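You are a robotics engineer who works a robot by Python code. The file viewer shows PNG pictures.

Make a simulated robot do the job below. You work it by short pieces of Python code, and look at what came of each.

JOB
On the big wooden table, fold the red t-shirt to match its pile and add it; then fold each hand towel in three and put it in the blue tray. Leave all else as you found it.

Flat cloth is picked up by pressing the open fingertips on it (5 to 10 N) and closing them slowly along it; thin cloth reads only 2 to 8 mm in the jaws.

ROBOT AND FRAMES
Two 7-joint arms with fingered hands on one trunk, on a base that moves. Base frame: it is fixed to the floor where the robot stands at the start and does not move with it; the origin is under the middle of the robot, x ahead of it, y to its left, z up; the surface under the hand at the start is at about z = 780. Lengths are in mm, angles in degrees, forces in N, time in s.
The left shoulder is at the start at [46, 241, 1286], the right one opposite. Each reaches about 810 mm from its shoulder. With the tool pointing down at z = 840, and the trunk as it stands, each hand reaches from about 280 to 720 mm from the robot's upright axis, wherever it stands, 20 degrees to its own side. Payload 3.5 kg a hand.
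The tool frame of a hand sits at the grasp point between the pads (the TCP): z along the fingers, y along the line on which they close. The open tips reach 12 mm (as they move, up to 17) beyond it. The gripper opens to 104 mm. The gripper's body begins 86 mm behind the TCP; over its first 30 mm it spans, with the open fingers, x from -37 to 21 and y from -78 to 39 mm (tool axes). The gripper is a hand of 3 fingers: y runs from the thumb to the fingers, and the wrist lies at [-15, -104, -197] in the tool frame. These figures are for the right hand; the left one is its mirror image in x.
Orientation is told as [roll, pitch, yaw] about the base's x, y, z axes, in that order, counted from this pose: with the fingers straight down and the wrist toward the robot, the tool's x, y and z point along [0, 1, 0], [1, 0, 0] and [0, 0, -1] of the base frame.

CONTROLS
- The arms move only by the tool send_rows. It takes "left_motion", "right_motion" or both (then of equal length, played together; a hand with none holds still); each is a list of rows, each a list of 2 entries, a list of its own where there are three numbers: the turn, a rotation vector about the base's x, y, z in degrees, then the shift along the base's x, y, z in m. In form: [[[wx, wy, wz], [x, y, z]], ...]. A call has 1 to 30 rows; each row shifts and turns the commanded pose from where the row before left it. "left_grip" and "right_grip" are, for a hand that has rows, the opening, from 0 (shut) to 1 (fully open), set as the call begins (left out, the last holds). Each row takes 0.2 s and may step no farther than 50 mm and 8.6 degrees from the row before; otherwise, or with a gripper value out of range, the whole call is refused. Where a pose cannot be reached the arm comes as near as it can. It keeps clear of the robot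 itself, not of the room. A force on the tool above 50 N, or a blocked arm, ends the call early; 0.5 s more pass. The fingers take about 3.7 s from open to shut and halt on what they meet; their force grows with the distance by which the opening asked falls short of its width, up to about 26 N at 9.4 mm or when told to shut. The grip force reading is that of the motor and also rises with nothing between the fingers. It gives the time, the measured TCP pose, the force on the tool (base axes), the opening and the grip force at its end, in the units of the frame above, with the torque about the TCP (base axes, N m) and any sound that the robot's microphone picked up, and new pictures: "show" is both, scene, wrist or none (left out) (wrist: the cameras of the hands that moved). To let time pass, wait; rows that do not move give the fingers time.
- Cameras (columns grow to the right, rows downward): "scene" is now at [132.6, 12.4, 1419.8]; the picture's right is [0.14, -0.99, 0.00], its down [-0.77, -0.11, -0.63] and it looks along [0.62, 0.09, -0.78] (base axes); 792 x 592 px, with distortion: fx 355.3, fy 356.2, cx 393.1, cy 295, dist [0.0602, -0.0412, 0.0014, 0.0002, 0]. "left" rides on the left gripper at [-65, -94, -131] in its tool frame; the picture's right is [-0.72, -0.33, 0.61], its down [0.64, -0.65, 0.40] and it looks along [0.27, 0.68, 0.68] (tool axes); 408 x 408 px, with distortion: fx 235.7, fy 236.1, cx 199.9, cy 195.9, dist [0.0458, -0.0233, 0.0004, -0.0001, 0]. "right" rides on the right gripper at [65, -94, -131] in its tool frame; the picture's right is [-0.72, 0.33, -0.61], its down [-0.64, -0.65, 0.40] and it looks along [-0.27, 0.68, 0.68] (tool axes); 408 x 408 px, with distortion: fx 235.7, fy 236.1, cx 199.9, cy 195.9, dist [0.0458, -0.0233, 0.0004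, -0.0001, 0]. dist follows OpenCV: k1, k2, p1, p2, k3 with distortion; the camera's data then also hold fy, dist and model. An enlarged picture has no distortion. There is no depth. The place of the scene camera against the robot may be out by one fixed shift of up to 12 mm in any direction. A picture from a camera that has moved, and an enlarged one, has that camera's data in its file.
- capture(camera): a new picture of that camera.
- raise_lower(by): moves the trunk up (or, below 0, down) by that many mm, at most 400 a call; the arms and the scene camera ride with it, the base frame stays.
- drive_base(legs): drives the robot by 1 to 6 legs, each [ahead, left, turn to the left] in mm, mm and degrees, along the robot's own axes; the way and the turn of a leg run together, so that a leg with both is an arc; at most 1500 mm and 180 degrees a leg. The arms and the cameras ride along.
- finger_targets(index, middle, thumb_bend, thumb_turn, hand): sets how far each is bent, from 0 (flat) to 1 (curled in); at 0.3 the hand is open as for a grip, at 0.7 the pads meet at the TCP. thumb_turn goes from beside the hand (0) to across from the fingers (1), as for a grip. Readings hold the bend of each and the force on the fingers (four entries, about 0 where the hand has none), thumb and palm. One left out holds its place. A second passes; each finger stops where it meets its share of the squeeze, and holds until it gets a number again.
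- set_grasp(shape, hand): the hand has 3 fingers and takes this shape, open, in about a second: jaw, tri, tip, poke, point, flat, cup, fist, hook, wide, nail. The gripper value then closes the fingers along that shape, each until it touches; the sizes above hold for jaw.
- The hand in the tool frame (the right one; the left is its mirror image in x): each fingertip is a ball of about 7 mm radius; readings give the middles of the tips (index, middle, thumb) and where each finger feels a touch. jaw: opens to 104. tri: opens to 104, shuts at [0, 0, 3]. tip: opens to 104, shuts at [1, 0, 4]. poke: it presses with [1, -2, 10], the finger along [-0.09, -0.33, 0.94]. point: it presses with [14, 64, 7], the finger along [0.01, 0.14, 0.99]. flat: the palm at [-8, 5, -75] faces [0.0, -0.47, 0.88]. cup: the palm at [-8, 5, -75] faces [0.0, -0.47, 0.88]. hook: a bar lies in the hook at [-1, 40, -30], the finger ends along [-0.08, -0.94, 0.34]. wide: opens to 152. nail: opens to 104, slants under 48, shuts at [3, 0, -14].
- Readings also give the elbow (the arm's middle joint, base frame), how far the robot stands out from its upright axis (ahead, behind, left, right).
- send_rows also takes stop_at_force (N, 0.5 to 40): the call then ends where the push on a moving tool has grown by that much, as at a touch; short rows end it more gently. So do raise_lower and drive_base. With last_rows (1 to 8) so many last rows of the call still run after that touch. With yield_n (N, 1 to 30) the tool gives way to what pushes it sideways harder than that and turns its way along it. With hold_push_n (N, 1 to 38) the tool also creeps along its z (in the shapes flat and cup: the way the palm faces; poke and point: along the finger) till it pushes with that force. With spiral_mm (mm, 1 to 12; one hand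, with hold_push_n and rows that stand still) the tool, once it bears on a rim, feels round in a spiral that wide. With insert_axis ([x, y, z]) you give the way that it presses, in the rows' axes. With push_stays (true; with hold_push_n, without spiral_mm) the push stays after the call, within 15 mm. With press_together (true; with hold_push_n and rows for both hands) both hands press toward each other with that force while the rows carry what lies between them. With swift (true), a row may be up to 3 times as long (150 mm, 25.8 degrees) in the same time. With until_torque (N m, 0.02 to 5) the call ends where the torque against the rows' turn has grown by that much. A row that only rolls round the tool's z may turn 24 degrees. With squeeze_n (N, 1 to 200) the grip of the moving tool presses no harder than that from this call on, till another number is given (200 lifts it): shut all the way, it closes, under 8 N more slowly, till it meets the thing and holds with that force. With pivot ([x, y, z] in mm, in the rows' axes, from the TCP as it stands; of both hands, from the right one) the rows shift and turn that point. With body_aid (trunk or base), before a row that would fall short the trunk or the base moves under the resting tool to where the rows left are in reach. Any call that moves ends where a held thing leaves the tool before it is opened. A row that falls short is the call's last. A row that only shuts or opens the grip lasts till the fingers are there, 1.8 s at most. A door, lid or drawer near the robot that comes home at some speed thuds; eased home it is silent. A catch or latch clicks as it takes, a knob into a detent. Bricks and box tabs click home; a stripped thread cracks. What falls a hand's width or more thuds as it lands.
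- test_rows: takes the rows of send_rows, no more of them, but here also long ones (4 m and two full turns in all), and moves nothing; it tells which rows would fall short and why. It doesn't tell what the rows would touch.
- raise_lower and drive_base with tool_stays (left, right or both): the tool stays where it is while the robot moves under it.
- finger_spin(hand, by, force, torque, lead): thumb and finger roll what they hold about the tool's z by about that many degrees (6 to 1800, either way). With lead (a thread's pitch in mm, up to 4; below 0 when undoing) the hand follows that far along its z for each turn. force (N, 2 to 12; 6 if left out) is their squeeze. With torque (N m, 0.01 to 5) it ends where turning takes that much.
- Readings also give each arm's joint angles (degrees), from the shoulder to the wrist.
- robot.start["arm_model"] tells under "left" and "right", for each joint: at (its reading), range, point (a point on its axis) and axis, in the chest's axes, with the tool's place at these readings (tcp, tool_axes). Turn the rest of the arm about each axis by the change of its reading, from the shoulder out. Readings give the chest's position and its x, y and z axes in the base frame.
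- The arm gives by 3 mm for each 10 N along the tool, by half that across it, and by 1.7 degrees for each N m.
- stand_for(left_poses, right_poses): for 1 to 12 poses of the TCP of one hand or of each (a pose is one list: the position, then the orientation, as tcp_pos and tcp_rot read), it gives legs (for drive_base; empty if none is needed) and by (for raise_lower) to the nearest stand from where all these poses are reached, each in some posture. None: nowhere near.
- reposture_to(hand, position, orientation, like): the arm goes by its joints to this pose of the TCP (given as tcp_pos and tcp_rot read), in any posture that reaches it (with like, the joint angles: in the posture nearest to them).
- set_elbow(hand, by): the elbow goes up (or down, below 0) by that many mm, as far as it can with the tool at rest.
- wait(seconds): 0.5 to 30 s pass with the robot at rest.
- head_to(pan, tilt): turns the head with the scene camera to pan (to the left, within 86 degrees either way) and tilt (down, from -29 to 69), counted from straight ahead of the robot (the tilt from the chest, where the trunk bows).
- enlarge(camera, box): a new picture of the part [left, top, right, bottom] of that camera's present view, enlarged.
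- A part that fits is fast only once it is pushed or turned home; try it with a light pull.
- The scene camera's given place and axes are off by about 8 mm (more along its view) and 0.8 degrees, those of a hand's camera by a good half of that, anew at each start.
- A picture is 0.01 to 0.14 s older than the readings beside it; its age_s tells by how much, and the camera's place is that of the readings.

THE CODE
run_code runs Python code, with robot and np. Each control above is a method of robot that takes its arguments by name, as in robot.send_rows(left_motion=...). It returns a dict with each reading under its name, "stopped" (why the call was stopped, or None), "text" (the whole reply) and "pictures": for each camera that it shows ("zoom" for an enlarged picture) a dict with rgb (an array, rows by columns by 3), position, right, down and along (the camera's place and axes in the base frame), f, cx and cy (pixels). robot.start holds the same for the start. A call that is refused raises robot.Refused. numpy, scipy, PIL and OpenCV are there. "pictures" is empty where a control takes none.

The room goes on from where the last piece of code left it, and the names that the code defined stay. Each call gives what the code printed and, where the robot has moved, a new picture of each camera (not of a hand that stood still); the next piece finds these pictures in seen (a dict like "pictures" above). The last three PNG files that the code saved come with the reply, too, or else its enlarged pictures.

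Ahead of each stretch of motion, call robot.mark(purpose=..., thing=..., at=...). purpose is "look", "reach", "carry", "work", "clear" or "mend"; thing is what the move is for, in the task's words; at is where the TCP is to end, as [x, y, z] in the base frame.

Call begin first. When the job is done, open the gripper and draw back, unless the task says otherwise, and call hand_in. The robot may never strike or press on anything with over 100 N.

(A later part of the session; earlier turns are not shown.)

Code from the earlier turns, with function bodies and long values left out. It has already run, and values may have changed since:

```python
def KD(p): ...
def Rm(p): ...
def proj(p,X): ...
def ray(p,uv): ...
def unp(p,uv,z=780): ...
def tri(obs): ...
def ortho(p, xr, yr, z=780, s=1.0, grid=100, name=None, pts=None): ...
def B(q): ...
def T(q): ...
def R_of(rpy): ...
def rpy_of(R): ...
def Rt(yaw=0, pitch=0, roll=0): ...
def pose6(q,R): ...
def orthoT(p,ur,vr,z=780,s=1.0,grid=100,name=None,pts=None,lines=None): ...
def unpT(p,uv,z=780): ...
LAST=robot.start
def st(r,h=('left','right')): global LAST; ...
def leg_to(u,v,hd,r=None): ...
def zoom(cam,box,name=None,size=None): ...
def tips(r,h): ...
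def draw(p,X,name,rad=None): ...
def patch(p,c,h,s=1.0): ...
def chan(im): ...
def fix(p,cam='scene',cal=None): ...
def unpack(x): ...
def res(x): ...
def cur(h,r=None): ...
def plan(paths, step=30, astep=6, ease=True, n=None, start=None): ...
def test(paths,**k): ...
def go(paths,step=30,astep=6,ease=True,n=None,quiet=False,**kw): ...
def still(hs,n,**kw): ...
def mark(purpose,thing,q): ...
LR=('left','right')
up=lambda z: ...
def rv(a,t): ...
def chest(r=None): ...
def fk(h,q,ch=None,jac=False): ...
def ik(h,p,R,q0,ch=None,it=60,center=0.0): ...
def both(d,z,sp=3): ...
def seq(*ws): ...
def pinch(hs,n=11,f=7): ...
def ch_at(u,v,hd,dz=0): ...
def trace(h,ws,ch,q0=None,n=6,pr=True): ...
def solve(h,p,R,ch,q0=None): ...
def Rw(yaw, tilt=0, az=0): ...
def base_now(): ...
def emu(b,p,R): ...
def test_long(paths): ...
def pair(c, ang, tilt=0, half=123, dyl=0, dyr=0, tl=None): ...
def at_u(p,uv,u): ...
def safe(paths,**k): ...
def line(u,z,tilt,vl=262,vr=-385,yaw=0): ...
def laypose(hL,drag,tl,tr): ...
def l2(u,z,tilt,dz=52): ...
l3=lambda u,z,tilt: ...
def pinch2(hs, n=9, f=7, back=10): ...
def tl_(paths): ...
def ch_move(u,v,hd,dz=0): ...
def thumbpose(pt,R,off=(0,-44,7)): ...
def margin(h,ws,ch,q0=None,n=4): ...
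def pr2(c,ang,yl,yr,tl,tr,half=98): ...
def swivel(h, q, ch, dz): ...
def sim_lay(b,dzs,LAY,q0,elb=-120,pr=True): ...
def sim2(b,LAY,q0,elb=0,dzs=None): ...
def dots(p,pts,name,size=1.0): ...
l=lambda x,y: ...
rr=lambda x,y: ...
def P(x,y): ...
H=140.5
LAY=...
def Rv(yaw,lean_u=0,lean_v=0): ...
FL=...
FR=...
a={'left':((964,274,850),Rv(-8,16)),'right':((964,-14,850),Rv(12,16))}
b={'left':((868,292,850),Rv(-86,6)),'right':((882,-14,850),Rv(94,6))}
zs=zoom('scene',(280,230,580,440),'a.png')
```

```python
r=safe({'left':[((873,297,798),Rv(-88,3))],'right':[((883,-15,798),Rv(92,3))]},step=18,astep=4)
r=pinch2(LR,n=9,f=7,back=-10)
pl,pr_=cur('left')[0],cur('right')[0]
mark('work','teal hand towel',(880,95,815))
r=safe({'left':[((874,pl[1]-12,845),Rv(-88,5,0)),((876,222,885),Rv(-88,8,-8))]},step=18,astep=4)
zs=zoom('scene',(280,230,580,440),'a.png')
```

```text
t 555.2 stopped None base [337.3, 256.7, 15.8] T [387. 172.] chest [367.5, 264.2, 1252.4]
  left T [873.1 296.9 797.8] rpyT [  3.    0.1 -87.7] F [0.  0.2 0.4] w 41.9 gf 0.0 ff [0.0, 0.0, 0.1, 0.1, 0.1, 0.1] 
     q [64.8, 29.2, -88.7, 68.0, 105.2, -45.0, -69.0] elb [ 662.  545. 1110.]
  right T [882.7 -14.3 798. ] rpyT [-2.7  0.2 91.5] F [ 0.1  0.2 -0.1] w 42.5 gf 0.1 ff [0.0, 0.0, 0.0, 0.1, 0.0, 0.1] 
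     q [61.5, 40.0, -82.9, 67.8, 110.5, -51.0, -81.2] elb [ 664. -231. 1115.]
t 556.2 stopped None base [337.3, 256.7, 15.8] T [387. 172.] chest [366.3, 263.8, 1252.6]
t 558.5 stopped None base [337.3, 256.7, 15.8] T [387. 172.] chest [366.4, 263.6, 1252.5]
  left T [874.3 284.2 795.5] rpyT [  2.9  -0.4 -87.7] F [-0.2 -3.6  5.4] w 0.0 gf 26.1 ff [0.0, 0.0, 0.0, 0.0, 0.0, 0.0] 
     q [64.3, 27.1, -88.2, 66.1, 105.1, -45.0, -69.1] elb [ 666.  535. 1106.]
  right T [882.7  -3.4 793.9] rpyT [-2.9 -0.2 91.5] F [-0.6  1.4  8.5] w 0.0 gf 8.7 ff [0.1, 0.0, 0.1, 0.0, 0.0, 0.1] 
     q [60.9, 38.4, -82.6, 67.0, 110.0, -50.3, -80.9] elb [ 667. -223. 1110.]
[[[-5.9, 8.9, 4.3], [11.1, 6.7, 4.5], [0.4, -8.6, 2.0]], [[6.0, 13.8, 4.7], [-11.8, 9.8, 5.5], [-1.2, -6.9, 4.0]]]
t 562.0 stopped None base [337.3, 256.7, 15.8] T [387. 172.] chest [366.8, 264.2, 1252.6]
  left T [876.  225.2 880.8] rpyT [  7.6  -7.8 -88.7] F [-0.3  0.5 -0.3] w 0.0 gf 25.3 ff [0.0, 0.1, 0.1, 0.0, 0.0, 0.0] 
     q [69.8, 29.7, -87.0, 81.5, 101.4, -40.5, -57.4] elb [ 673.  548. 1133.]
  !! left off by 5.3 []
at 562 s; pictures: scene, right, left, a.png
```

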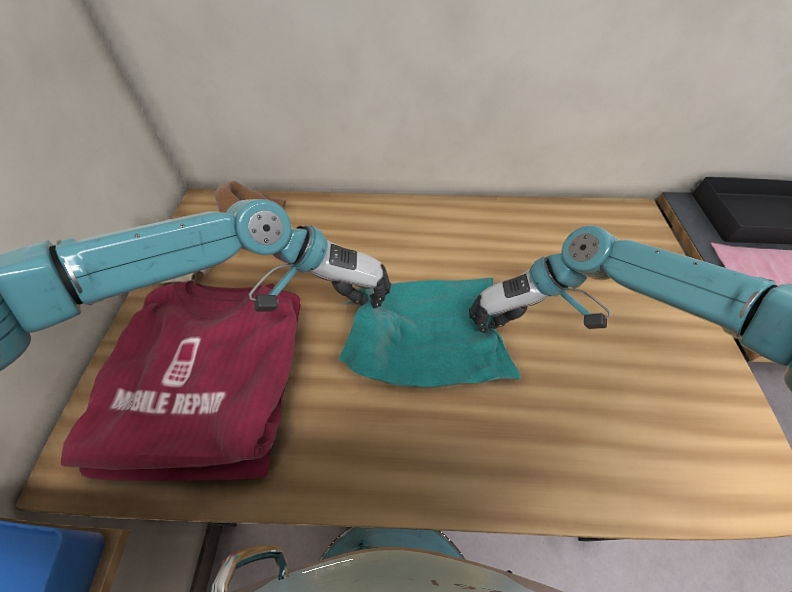

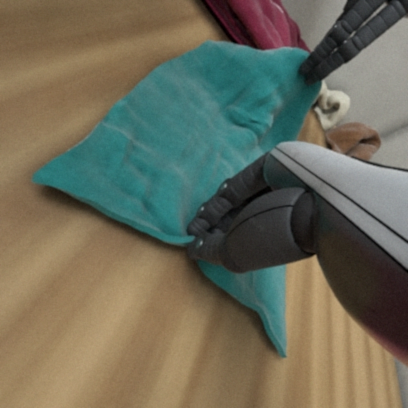

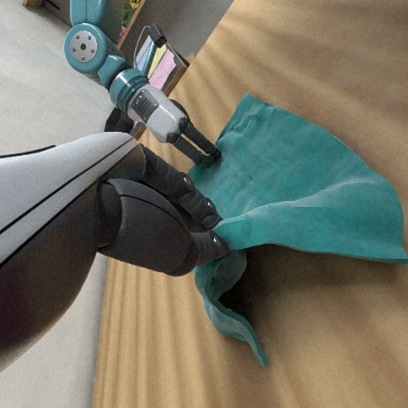

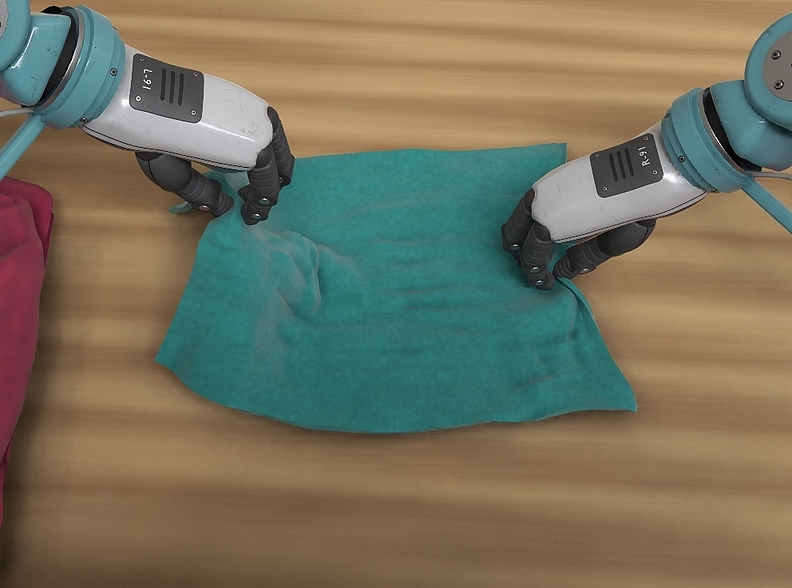

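```python
S_=fix(zs); L_=fix(seen['left'],'left'); R_=fix(seen['right'],'right')
for nm,obs in [('near',[(S_,(157,360)),(R_,(208,41))]),('near',[(S_,(157,360)),(L_,(409,262))]),('far',[(S_,(170,210)),(L_,(266,366))]),('rnear',[(S_,(636,410)),(R_,(32,180))]),('rfar',[(S_,(566,143)),(R_,(284,357))])]:
    X,e=tri(obs); print(nm,np.round(T(X)),e)
print(LAST['right_grip_force'],LAST['right_contact_force'])
```

```text
near [784. 270. 800.] [array([ 6.3, 28.6]), array([13.1,  4.6])]
near [798. 274. 811.] [array([-0.5,  0.4]), array([-1. , -0.1])]
far [926. 281. 796.] [array([-0.1,  1.1]), array([-1. ,  0.3])]
rnear [782. -40. 789.] [array([-0.4, -0.5]), array([-0.9, -0.1])]
rfar [1003.  -24.  787.] [array([-1.1,  2. ]), array([2. , 1.9])]
26.3 [-1.8, 1.1, 6.8]
at 562 s; pictures: none, as the robot has not moved
```

```python
mark('mend','teal hand towel',(873,290,803))
r=safe({'left':[((874,268,850),Rv(-88,5,0)),((873,288,803),Rv(-88,3,0))]},step=18,astep=4)
r=still(LR,4,left_grip=.36,right_grip=.36)
a={'left':((875,290,850),Rv(-86,4)),'right':((880,-5,850),Rv(88,4))}
b={'left':((960,285,865),Rv(-70,14)),'right':((780,200,870),Rv(15,2))}
print(tl_(seq(a,b)))
mark('reach','teal hand towel',(875,280,800))
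r=safe(seq(a,b),step=28,astep=7.5)
zs=zoom('scene',(280,230,580,440),'a.png')
o1=orthoT(fix(zs),(700,1030),(-80,340),z=785,s=2,grid=50,name='o.png')
```

```text
t 564.0 stopped None base [337.3, 256.7, 15.8] T [387. 172.] chest [367.0, 263.8, 1252.5]
  left T [873.2 285.7 803. ] rpyT [  3.   -0.2 -87.8] F [ 0.1 -4.9  0.2] w 0.0 gf 25.9 ff [0.1, 0.0, 0.0, 0.0, 0.0, 0.0] 
     q [65.2, 28.2, -88.7, 68.5, 104.4, -45.0, -67.3] elb [ 665.  540. 1111.]
t 567.1 stopped None base [337.3, 256.7, 15.8] T [387. 172.] chest [367.5, 264.0, 1252.5]
  left T [872.9 284.6 803.2] rpyT [  3.   -0.3 -87.8] F [-0.3  0.2  0.1] w 37.5 gf 0.1 ff [0.1, 0.0, 0.0, 0.1, 0.0, 0.0] 
     q [65.2, 28.3, -88.6, 68.8, 104.2, -44.9, -67.2] elb [ 665.  540. 1111.]
  right T [882.7  -1.2 794.6] rpyT [-2.7 -0.5 91.6] F [ 0.1  0.6 -0.1] w 38.4 gf 0.0 ff [0.0, 0.0, 0.1, 0.0, 0.1, 0.1] 
     q [60.9, 38.4, -82.5, 67.2, 110.0, -50.4, -80.7] elb [ 667. -223. 1110.]
every row is in reach
t 570.4 stopped None base [337.3, 256.7, 15.8] T [387. 172.] chest [367.4, 263.7, 1253.1]
  left T [959.5 287.7 864.5] rpyT [ 13.4  -4.4 -70.6] F [-0.8  0.3  0. ] w 37.5 gf 0.2 ff [0.0, 0.0, 0.1, 0.0, 0.0, 0.0] 
     q [71.3, 29.5, -89.1, 71.6, 89.9, -31.8, -43.4] elb [ 676.  547. 1139.]
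  right T [780.2 196.  865.9] rpyT [-0.6 -1.3 15.1] F [ 0.4  0.3 -0.2] w 38.1 gf 0.2 ff [0.1, 0.0, 0.0, 0.1, 0.0, 0.0] 
     q [48.1, 17.6, -81.1, 112.0, 8.7, -88.0, 71.8] elb [ 654. -123. 1037.]
  !! right off by 5.8 []
at 570 s; pictures: scene, right, left, a.png, o.png
```

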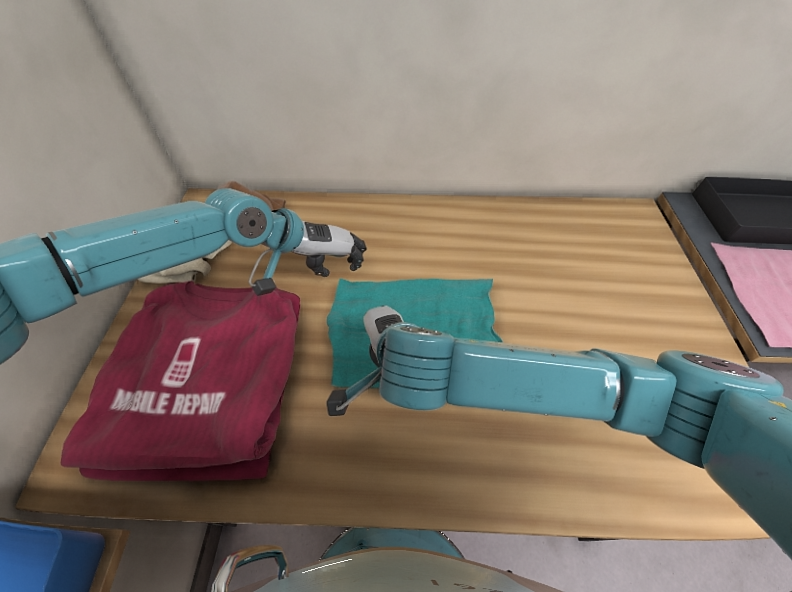

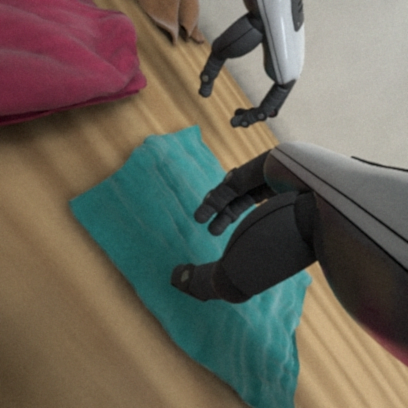

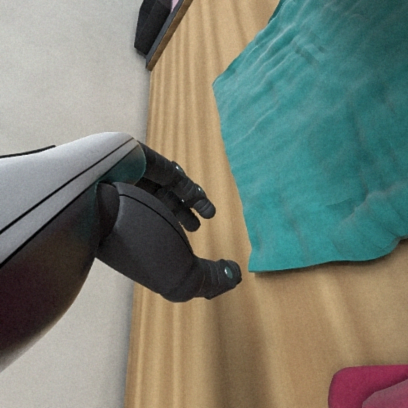

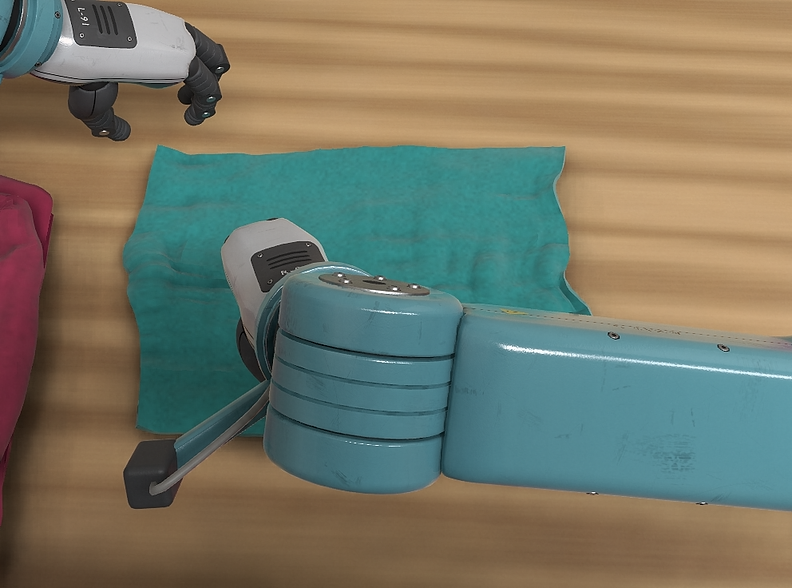

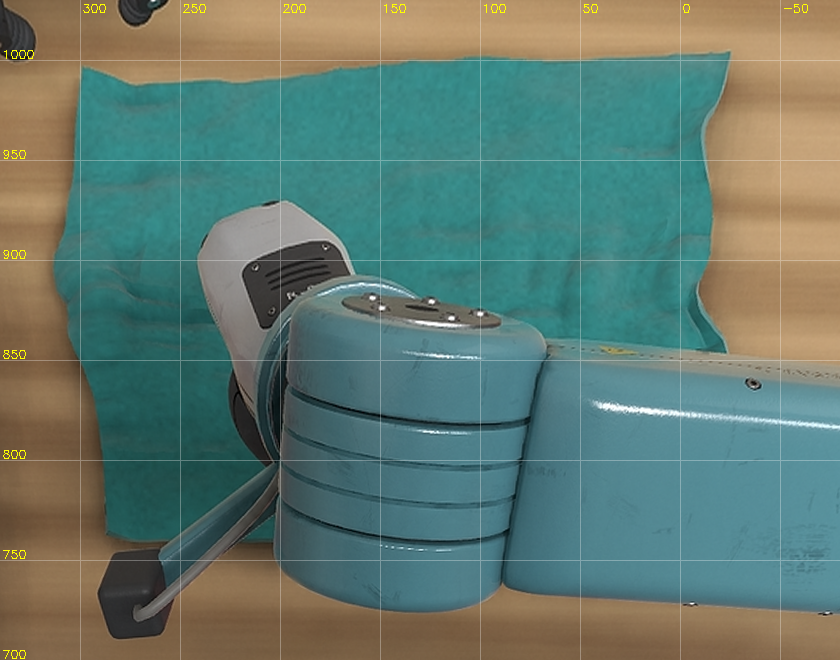

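```python
a={'left':((970,290,830),Rv(-78,15)),'right':((774,270,830),Rv(-22,0))}
b={'left':((973,289,799),Rv(-78,15)),'right':((775,270,798),Rv(-22,0))}
def P2(c,ang,RL,RR,half):
    a=np.radians(ang); x=np.array([-np.sin(a),np.cos(a),0]); c=np.array(c,float)
    return {'left':(c+x*half,RL),'right':(c-x*half,RR)}
H=101
U=[P2((873,268,880),-84,Rv(-72,15),Rv(-14,2),H),P2((885,210,1010),-55,Rv(-50,18),Rv(10,8),H),P2((970,140,1130),-12,Rv(-12,26),Rv(35,22),H),P2((1025,130,1105),0,Rv(0,28),Rv(42,26),H),
   P2((900,130,1020),0,Rv(0,12),Rv(42,10),H),P2((765,130,895),0,Rv(0,-4),Rv(42,-4),H),P2((680,130,815),0,Rv(0,-14),Rv(42,-14),H)]
print(tl_(seq(a,b,*U)))
for h in LR: trace(h,[w[h] for w in [a,b]+U],chest())
```

```text
every row is in reach
    left [970 290 830] err 0 q [ 63.  23. -76.  57.  95. -40. -68.] elb [ 673.  514. 1104.]
    left [973 289 799] err 0 q [ 59.  18. -70.  48.  94. -41. -77.] elb [ 670.  488. 1085.]
    left [973. 279. 880.] err 0 q [ 63.  25. -70.  68.  81. -44. -49.] elb [ 670.  528. 1109.]
    left [ 968.  268. 1010.] err 0 q [ 68.  32. -64.  95.  52. -53.   2.] elb [ 667.  561. 1138.]
    left [ 991.  239. 1130.] err 0 q [ 72.  20. -58. 102.  19. -79.  47.] elb [ 699.  502. 1149.]
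    left [1025.  231. 1105.] err 0 q [ 70.  13. -60.  92.   7. -78.  58.] elb [ 702.  470. 1135.]
    left [ 900.  231. 1020.] err 0 q [ 59.  18. -62. 112.  14. -96.  63.] elb [ 672.  493. 1090.]
    left [765. 231. 895.] err 0 q [  44.   22.  -71.  121.   13. -101.   72.] elb [ 611.  510. 1030.]
    left [680. 231. 815.] err 0 q [ 32.  24. -76. 120.  10. -97.  76.] elb [561. 516. 999.]
    right [774 270 830] err 0 q [  39.  -11.  -75.   80.   -7. -104.   95.] elb [ 611.   22. 1012.]
    right [775 270 798] err 0 q [ 36. -11. -74.  74. -11. -98.  95.] elb [ 597.   26. 1004.]
    right [773. 257. 880.] err 0 q [  37.   -7.  -71.   95.  -12. -108.   82.] elb [ 608.    2. 1004.]
    right [ 802.  152. 1010.] err 0 q [  46.   15.  -58.  129.    7. -111.   55.] elb [ 655. -112. 1035.]
    right [ 949.   41. 1130.] err 0 q [ 63.  38. -41. 115.  43. -77.  18.] elb [ 676. -230. 1135.]
    right [1025.   29. 1105.] err 0 q [ 65.  37. -45.  96.  48. -60.  -1.] elb [ 685. -221. 1141.]
    right [ 900.   29. 1020.] err 0 q [ 54.  46. -48. 116.  51. -68.  14.] elb [ 637. -263. 1118.]
    right [765.  29. 895.] err 0 q [ 35.  54. -55. 128.  43. -63.  25.] elb [ 568. -292. 1088.]
    right [680.  29. 815.] err 0 q [ 23.  54. -60. 126.  37. -57.  28.] elb [ 531. -295. 1069.]
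at 570 s; pictures: scene
```

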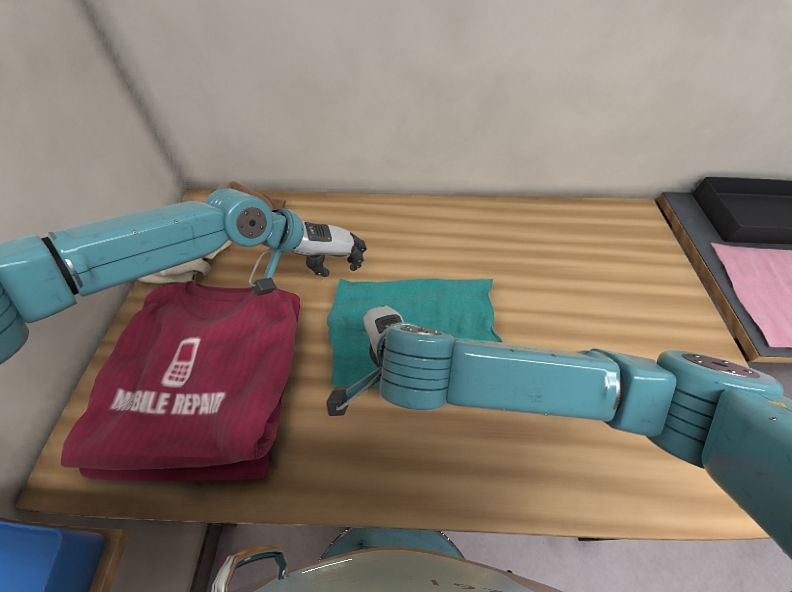

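```python
r=safe(seq(a,b),step=18,astep=5)
print(T(tips(r,'left')),T(tips(r,'right')))
r=pinch2(LR,n=9,f=7,back=-5)
pl,pr_=cur('left')[0],cur('right')[0]; print(np.linalg.norm(pl-pr_))
mark('work','teal hand towel',(1025,130,1105))
r=safe({'left':[(pl+[0,-8,75],Rv(-74,15))],'right':[(pr_+[0,-8,75],Rv(-16,2))]},step=20)
zs=zoom('scene',(250,200,580,440),'a.png')
```

```text
t 573.0 stopped None base [337.3, 256.7, 15.8] T [387. 172.] chest [367.5, 264.0, 1252.4]
  left T [973.1 289.3 798.6] rpyT [ 14.7  -3.  -78.2] F [-0.1  0.4  0.1] w 37.5 gf 0.0 ff [0.0, 0.0, 0.0, 0.0, 0.1, 0.0] 
     q [62.9, 18.6, -79.9, 48.0, 103.2, -37.3, -77.2] elb [ 677.  494. 1097.]
  right T [775.5 270.  797.8] rpyT [  0.1  -0.2 -21.9] F [-0.1  0.2 -0.2] w 38.1 gf 0.0 ff [0.0, 0.1, 0.1, 0.1, 0.0, 0.1] 
     q [46.8, -9.6, -88.1, 74.4, 5.8, -98.6, 107.2] elb [ 639.   20. 1032.]
[[973.57080417 262.59575708 794.42922896]
 [990.43542868 266.38903141 799.47358324]
 [968.2640561  315.98214409 793.86168408]] [[801.72725945 265.21770129 794.70038056]
 [795.44818583 250.39176857 793.57124212]
 [750.67030995 280.56970896 794.20665172]]
t 574.3 stopped None base [337.3, 256.7, 15.8] T [387. 172.] chest [366.4, 263.4, 1252.5]
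t 578.3 stopped None base [337.3, 256.7, 15.8] T [387. 172.] chest [366.2, 263.8, 1252.5]
  left T [977.  284.5 793.8] rpyT [ 14.9  -3.3 -78.1] F [-1.6  2.3  6.7] w 0.0 gf 26.3 ff [0.1, 0.1, 0.1, 0.1, 0.0, 0.1] 
     q [62.3, 16.0, -78.2, 43.5, 104.2, -38.0, -80.5] elb [ 679.  480. 1093.]
  right T [778.5 270.1 794. ] rpyT [  0.4  -0.3 -21.8] F [-1.5  1.7  7.2] w 0.0 gf 25.6 ff [0.1, 0.0, 0.0, 0.1, 0.0, 0.0] 
     q [46.5, -9.6, -87.9, 73.3, 5.3, -97.2, 107.0] elb [ 639.   20. 1031.]
[[[-4.4, 12.5, 3.3], [12.4, 1.0, 3.8], [-1.9, -2.2, 2.4]], [[5.9, 6.2, 4.7], [-11.0, 5.6, 3.4], [0.9, -8.3, 3.3]]]
199.03318818729707
t 579.9 stopped None base [337.3, 256.7, 15.8] T [387. 172.] chest [367.6, 264.1, 1252.3]
  left T [977.2 276.5 865.4] rpyT [ 13.8  -3.9 -74.9] F [-0.5  0.  -0.5] w 0.0 gf 11.9 ff [0.1, 0.0, 0.1, 0.1, 0.1, 0.0] 
     q [69.8, 24.0, -83.1, 62.4, 95.0, -37.7, -56.3] elb [ 685.  520. 1130.]
  right T [779.7 260.4 865.3] rpyT [  0.4  -1.6 -16.5] F [ 0.1 -0.1 -0.4] w 0.0 gf 26.3 ff [0.0, 0.0, 0.0, 0.0, 0.0, 0.1] 
     q [53.4, -4.9, -87.1, 90.1, 10.3, -106.7, 103.1] elb [ 668.   -4. 1052.]
  !! right off by 4.3 []
at 580 s; pictures: scene, right, left, a.png
```

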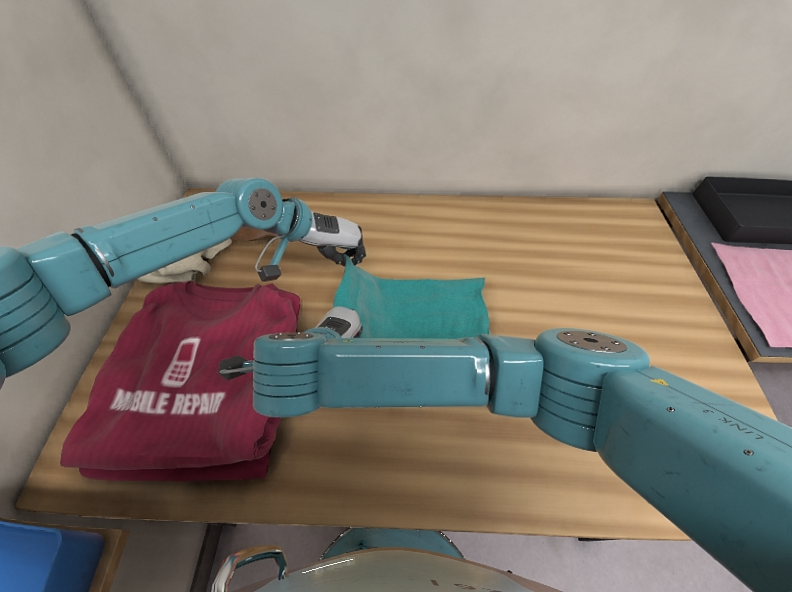

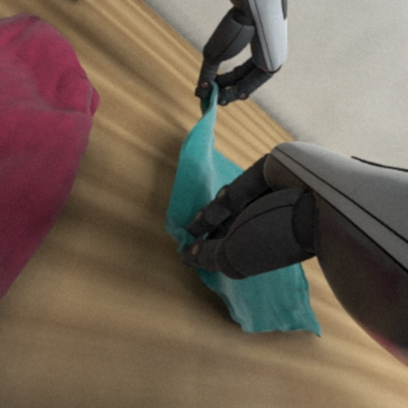

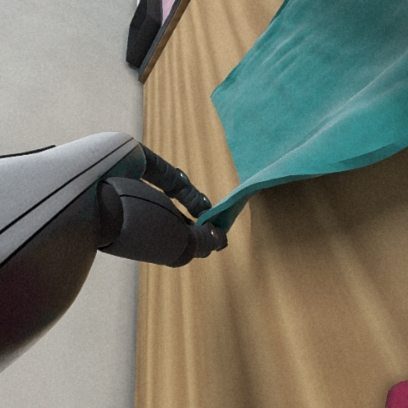

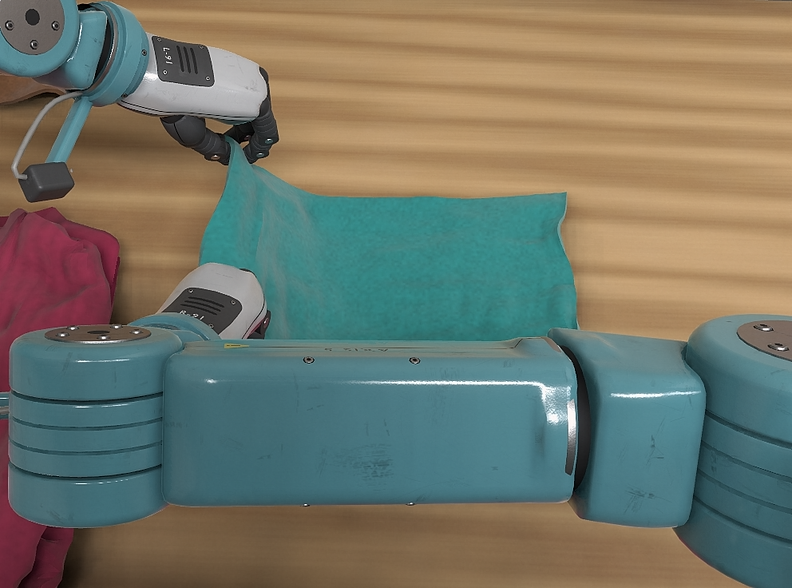

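```python
H=101
U=[P2((890,210,1010),-55,Rv(-52,18),Rv(10,8),H),P2((970,140,1135),-12,Rv(-18,26),Rv(35,22),H),P2((1025,130,1135),0,Rv(-10,28),Rv(42,26),H)]
r=safe(seq(*U),step=26,astep=5)
zs=zoom('scene',(280,80,560,320),'a.png')
```

```text
t 584.9 stopped None base [337.3, 256.7, 15.8] T [387. 172.] chest [367.4, 264.0, 1252.9]
  left T [1024.7  230.6 1134.6] rpyT [  5.8 -27.7 -11.5] F [-0.7  0.1 -0.8] w 0.0 gf 11.9 ff [0.0, 0.0, 0.0, 0.0, 0.0, 0.0] 
     q [85.5, 20.6, -75.0, 93.0, 23.5, -70.4, 60.3] elb [ 714.  505. 1208.]
  right T [1025.1   28.6 1134.4] rpyT [-18.3 -18.7  45.3] F [-0.1  0.3 -1.3] w 0.0 gf 25.6 ff [0.0, 0.0, 0.0, 0.1, 0.1, 0.0] 
     q [82.2, 43.2, -65.4, 95.7, 56.7, -53.0, 8.1] elb [ 689. -245. 1209.]
at 586 s; pictures: scene, right, left, a.png
```

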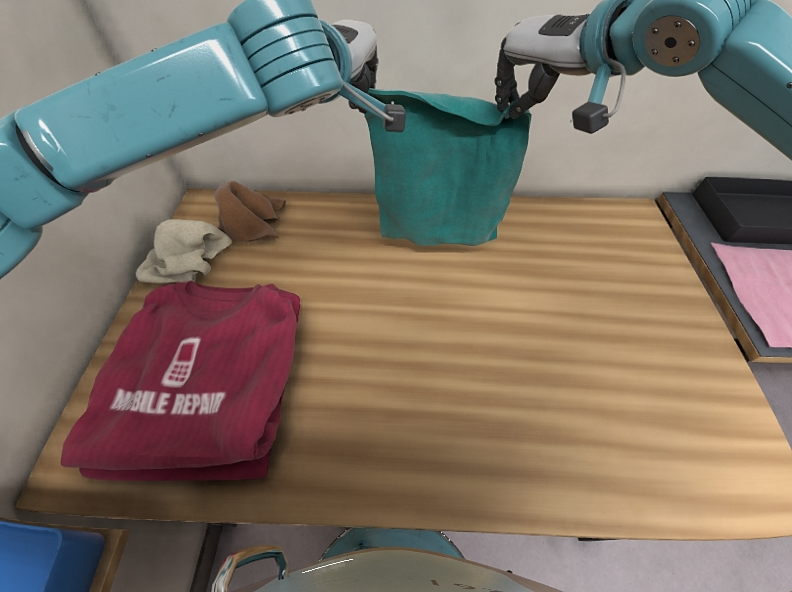

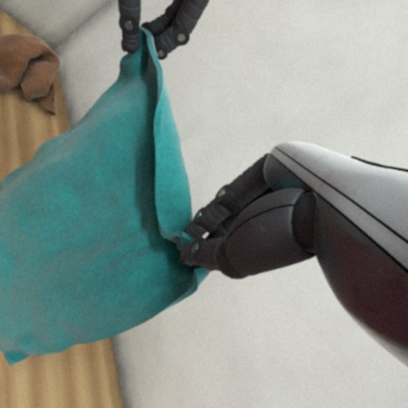

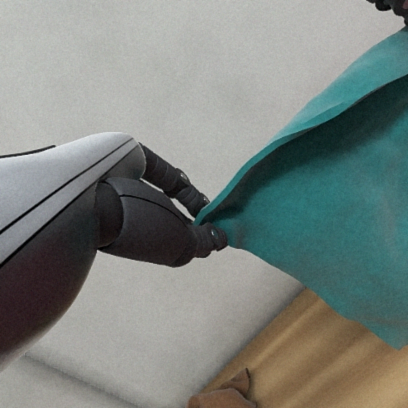

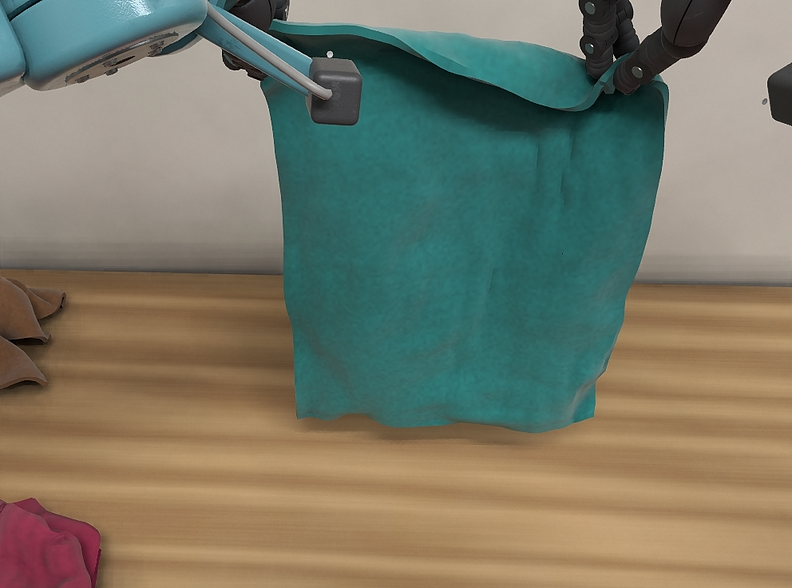

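```python
S_=fix(zs); R_=fix(seen['right'],'right'); L_=fix(seen['left'],'left')
for nm,obs in [('r',[(S_,(595,417)),(R_,(9,364))]),('l',[(S_,(298,418)),(L_,(402,350))])]:
    X,e=tri(obs); print(nm,np.round(T(X)),e)
H=102
LAY=[P2((1010,130,1085),0,Rv(-12,24),Rv(42,22),H),P2((900,130,1010),0,Rv(-16,10),Rv(42,8),H),P2((775,130,895),0,Rv(-22,-4),Rv(42,-4),H),P2((695,130,818),0,Rv(-25,-12),Rv(42,-12),H)]
print(tl_(seq(*LAY)))
for h in LR: trace(h,[w[h] for w in LAY],chest())
```

```text
r [1070.  -33.  811.] [array([-11.8,  -9.4]), array([-7.5, 12.2])]
l [1135.  220.  717.] [array([1.6, 0.1]), array([-0.8,  0.7])]
every row is in reach
    left [1010.  232. 1085.] err 0 q [ 81.  22. -75.  94.  24. -69.  59.] elb [ 707.  512. 1184.]
    left [ 900.  232. 1010.] err 0 q [ 73.  28. -77. 111.  30. -79.  61.] elb [ 685.  539. 1150.]
    left [775. 232. 895.] err 0 q [ 59.  32. -83. 121.  28. -77.  64.] elb [ 642.  559. 1093.]
    left [695. 232. 818.] err 0 q [ 47.  34. -87. 121.  22. -73.  64.] elb [ 600.  564. 1052.]
    right [1010.   28. 1085.] err 0 q [ 77.  44. -66.  97.  55. -52.  10.] elb [ 682. -249. 1188.]
    right [ 900.   28. 1010.] err 0 q [ 68.  52. -67. 115.  56. -59.  21.] elb [ 646. -281. 1166.]
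    right [775.  28. 895.] err 0 q [ 50.  57. -72. 126.  44. -56.  32.] elb [ 595. -301. 1127.]
    right [695.  28. 818.] err 0 q [ 37.  57. -75. 125.  36. -52.  35.] elb [ 562. -301. 1096.]
at 589 s; pictures: scene
```

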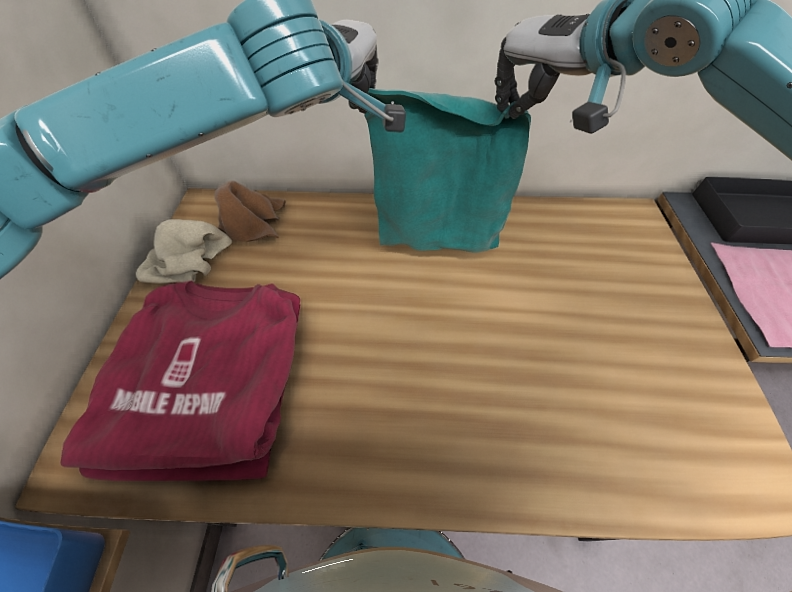

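```python
mark('work','teal hand towel',(695,130,818))
r=safe(seq(*LAY),step=24,astep=4)
zs=zoom('scene',(280,230,600,480),'a.png')
o1=orthoT(fix(zs),(640,1060),(-60,320),z=785,s=2,grid=50,name='o.png')
```

```text
t 595.0 stopped None base [337.3, 256.7, 15.8] T [387. 172.] chest [367.5, 264.1, 1252.4]
  left T [695.  232.8 818.1] rpyT [ -5.2  11.  -25.2] F [0.4 0.  0.1] w 0.0 gf 12.2 ff [0.0, 0.0, 0.0, 0.0, 0.0, 0.0] 
     q [53.3, 33.8, -93.9, 121.0, 23.6, -70.6, 69.5] elb [ 619.  566. 1070.]
  right T [694.3  28.4 818.2] rpyT [ 8.2  8.6 42.4] F [ 0.7  0.7 -0.6] w 0.0 gf 25.9 ff [0.0, 0.0, 0.0, 0.0, 0.1, 0.1] 
     q [42.5, 58.1, -81.6, 125.9, 34.4, -49.4, 39.3] elb [ 572. -303. 1107.]
at 595 s; pictures: scene, right, left, a.png, o.png
```

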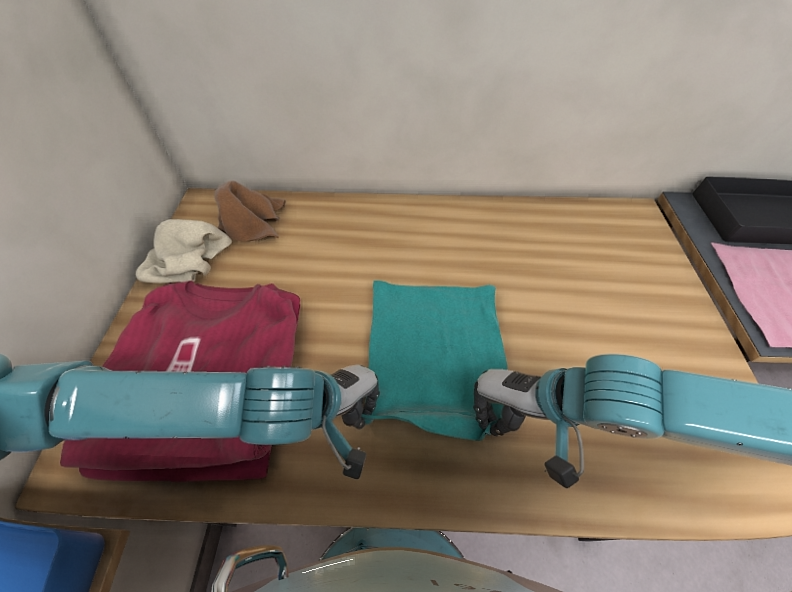

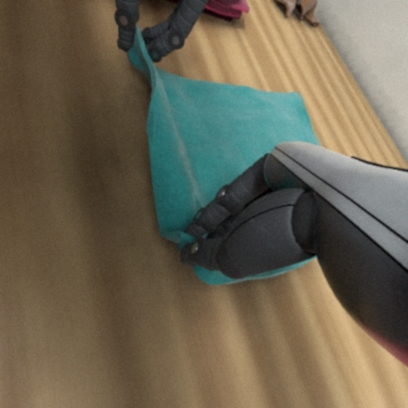

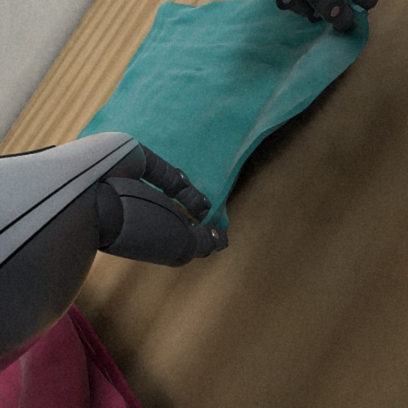

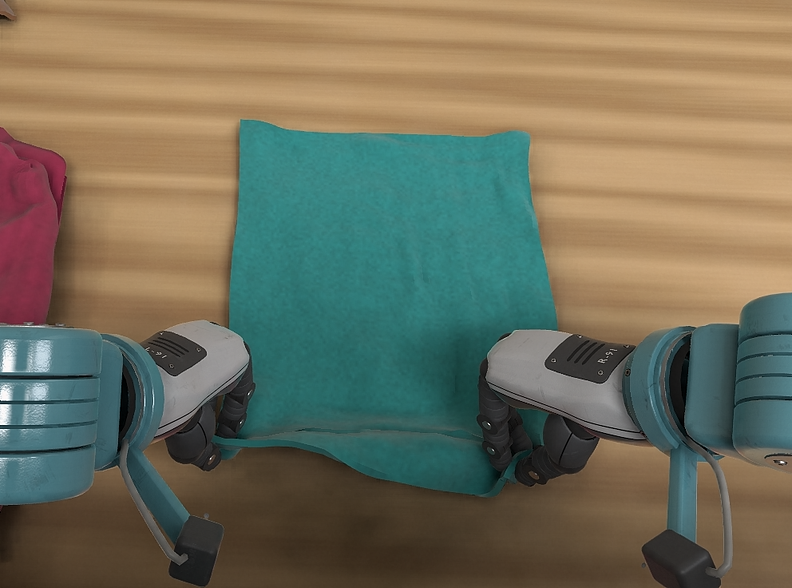

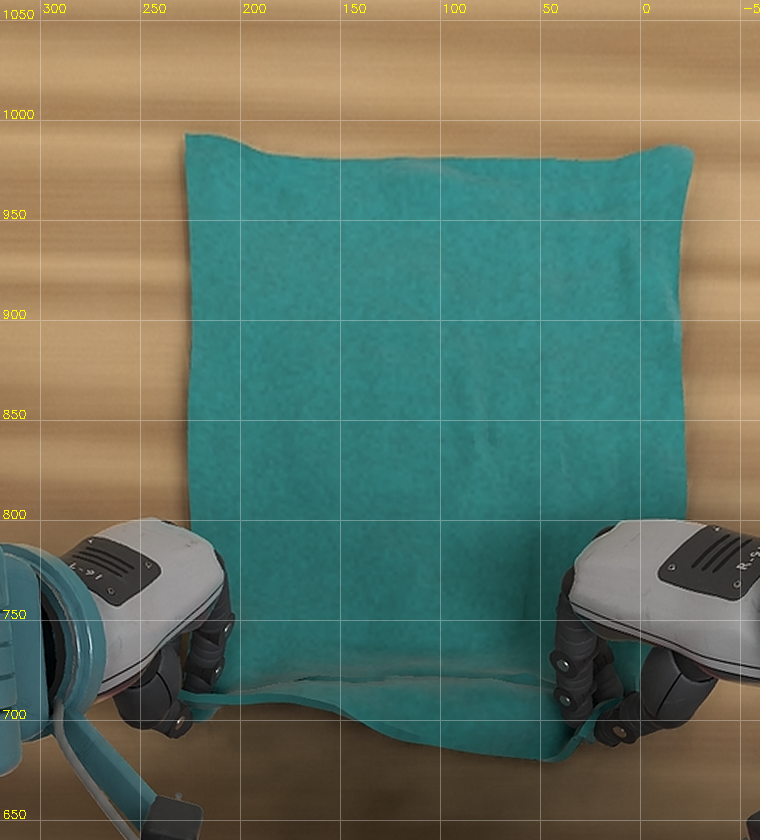

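```python
F1=[P2((705,126,860),0,Rv(-22,-10),Rv(42,-10),H),P2((760,121,888),0,Rv(-18,-12),Rv(42,-12),H),P2((812,118,860),0,Rv(-14,-18),Rv(42,-18),H),P2((834,118,816),0,Rv(-12,-22),Rv(42,-22),H)]
print(tl_(seq(*F1)))
mark('work','teal hand towel',(834,118,816))
r=safe(seq(*F1),step=16,astep=4)
zs=zoom('scene',(300,230,580,440),'a.png')
o1=orthoT(fix(zs),(700,1030),(-60,300),z=795,s=2.2,grid=50,name='o.png')
```

```text
every row is in reach
t 598.8 stopped None base [337.3, 256.7, 15.8] T [387. 172.] chest [367.6, 264.1, 1252.1]
  left T [834.4 220.  815.3] rpyT [ -4.8  21.6 -12.9] F [0.7 0.3 1.1] w 0.0 gf 11.6 ff [0.0, 0.0, 0.0, 0.1, 0.0, 0.0] 
     q [61.6, 18.2, -83.7, 83.7, 48.5, -69.4, 55.6] elb [ 673.  490. 1089.]
  right T [834.3  16.6 816.4] rpyT [15.3 16.  44.5] F [-0.2  1.1 -0.4] w 0.0 gf 26.3 ff [0.0, 0.0, 0.0, 0.1, 0.0, 0.1] 
     q [57.8, 43.1, -78.1, 88.0, 76.8, -53.2, 4.2] elb [ 649. -245. 1109.]
at 599 s; pictures: scene, right, left, a.png, o.png
```

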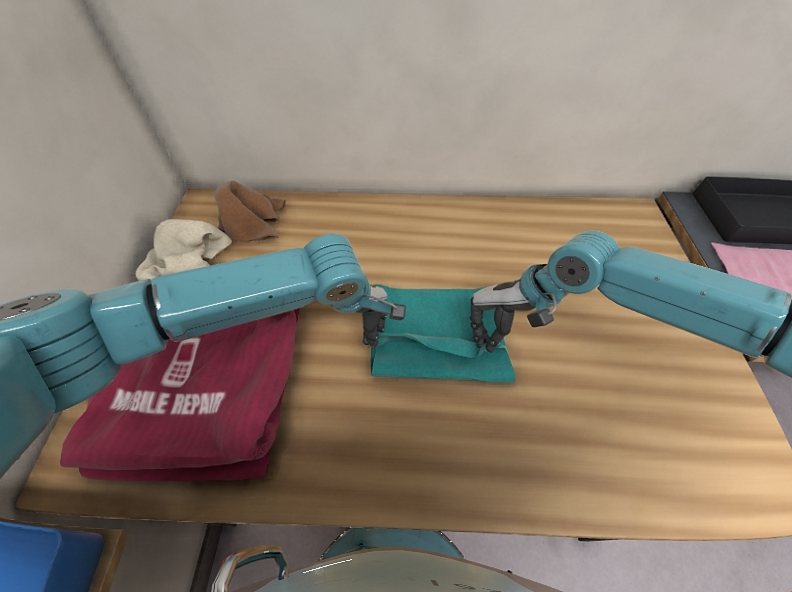

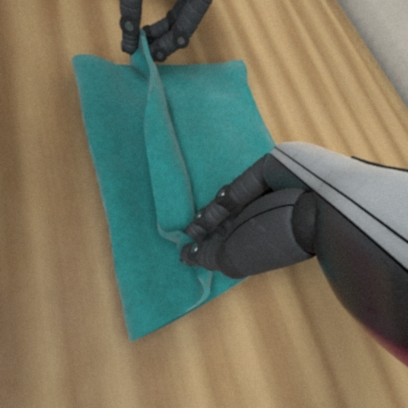

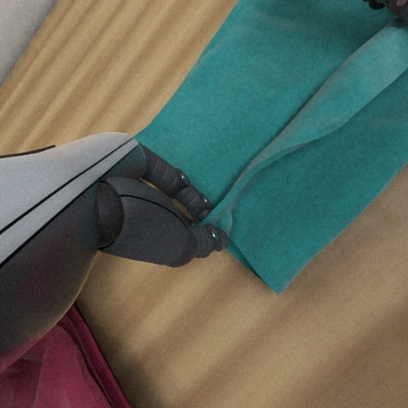

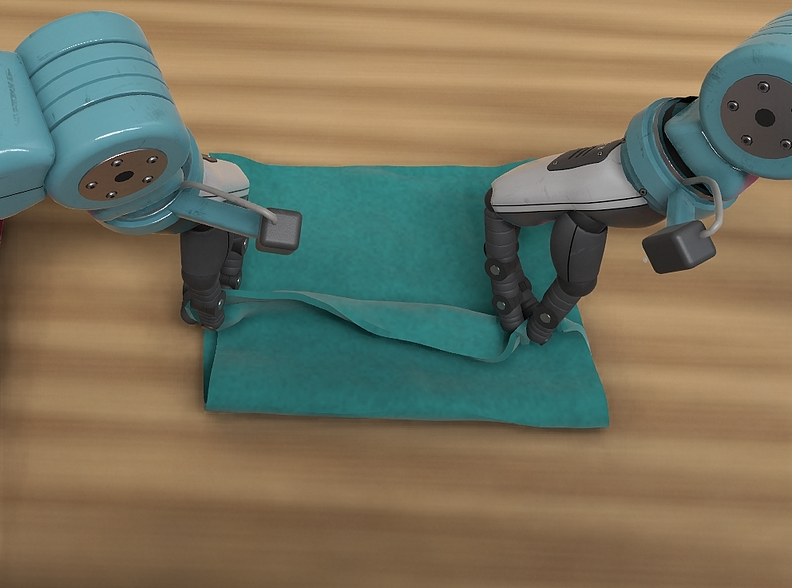

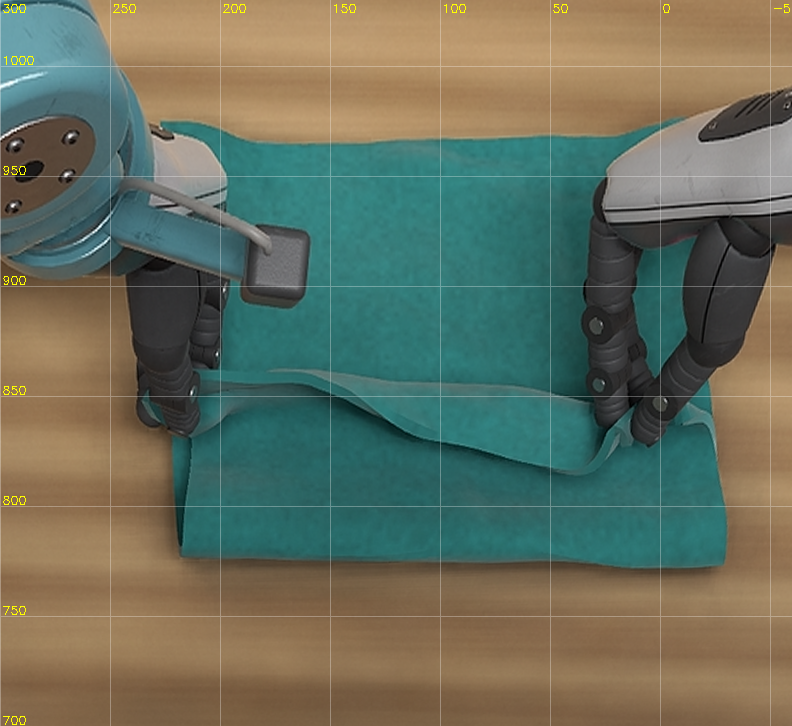

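```python
F=[P2((815,118,842),0,Rv(-10,-22),Rv(30,-22),H),P2((797,118,835),0,Rv(-8,-22),Rv(22,-22),H),P2((797,118,818),0,Rv(-6,-22),Rv(16,-22),H)]
r=safe(seq(*F),step=12,astep=4)
zs=zoom('scene',(300,230,580,440),'a.png')
o1=orthoT(fix(zs),(700,1030),(-60,300),z=790,s=2.2,grid=50,name='o.png')
```

```text
t 600.8 stopped None base [337.3, 256.7, 15.8] T [387. 172.] chest [367.6, 264.0, 1252.6]
  left T [796.5 219.3 818.8] rpyT [-2.3 22.  -6.4] F [ 0.8 -0.6  0.9] w 0.0 gf 11.8 ff [0.0, 0.0, 0.0, 0.0, 0.1, 0.0] 
     q [60.1, 19.8, -85.4, 93.4, 43.3, -76.6, 68.5] elb [ 666.  499. 1083.]
  right T [797.2  15.5 818.3] rpyT [ 6.1 21.2 17.2] F [-0.7  2.2  0.1] w 0.0 gf 26.2 ff [0.0, 0.1, 0.0, 0.0, 0.0, 0.0] 
     q [56.3, 45.8, -81.4, 105.2, 49.8, -63.8, 51.6] elb [ 637. -255. 1109.]
at 601 s; pictures: scene, right, left, a.png, o.png
```

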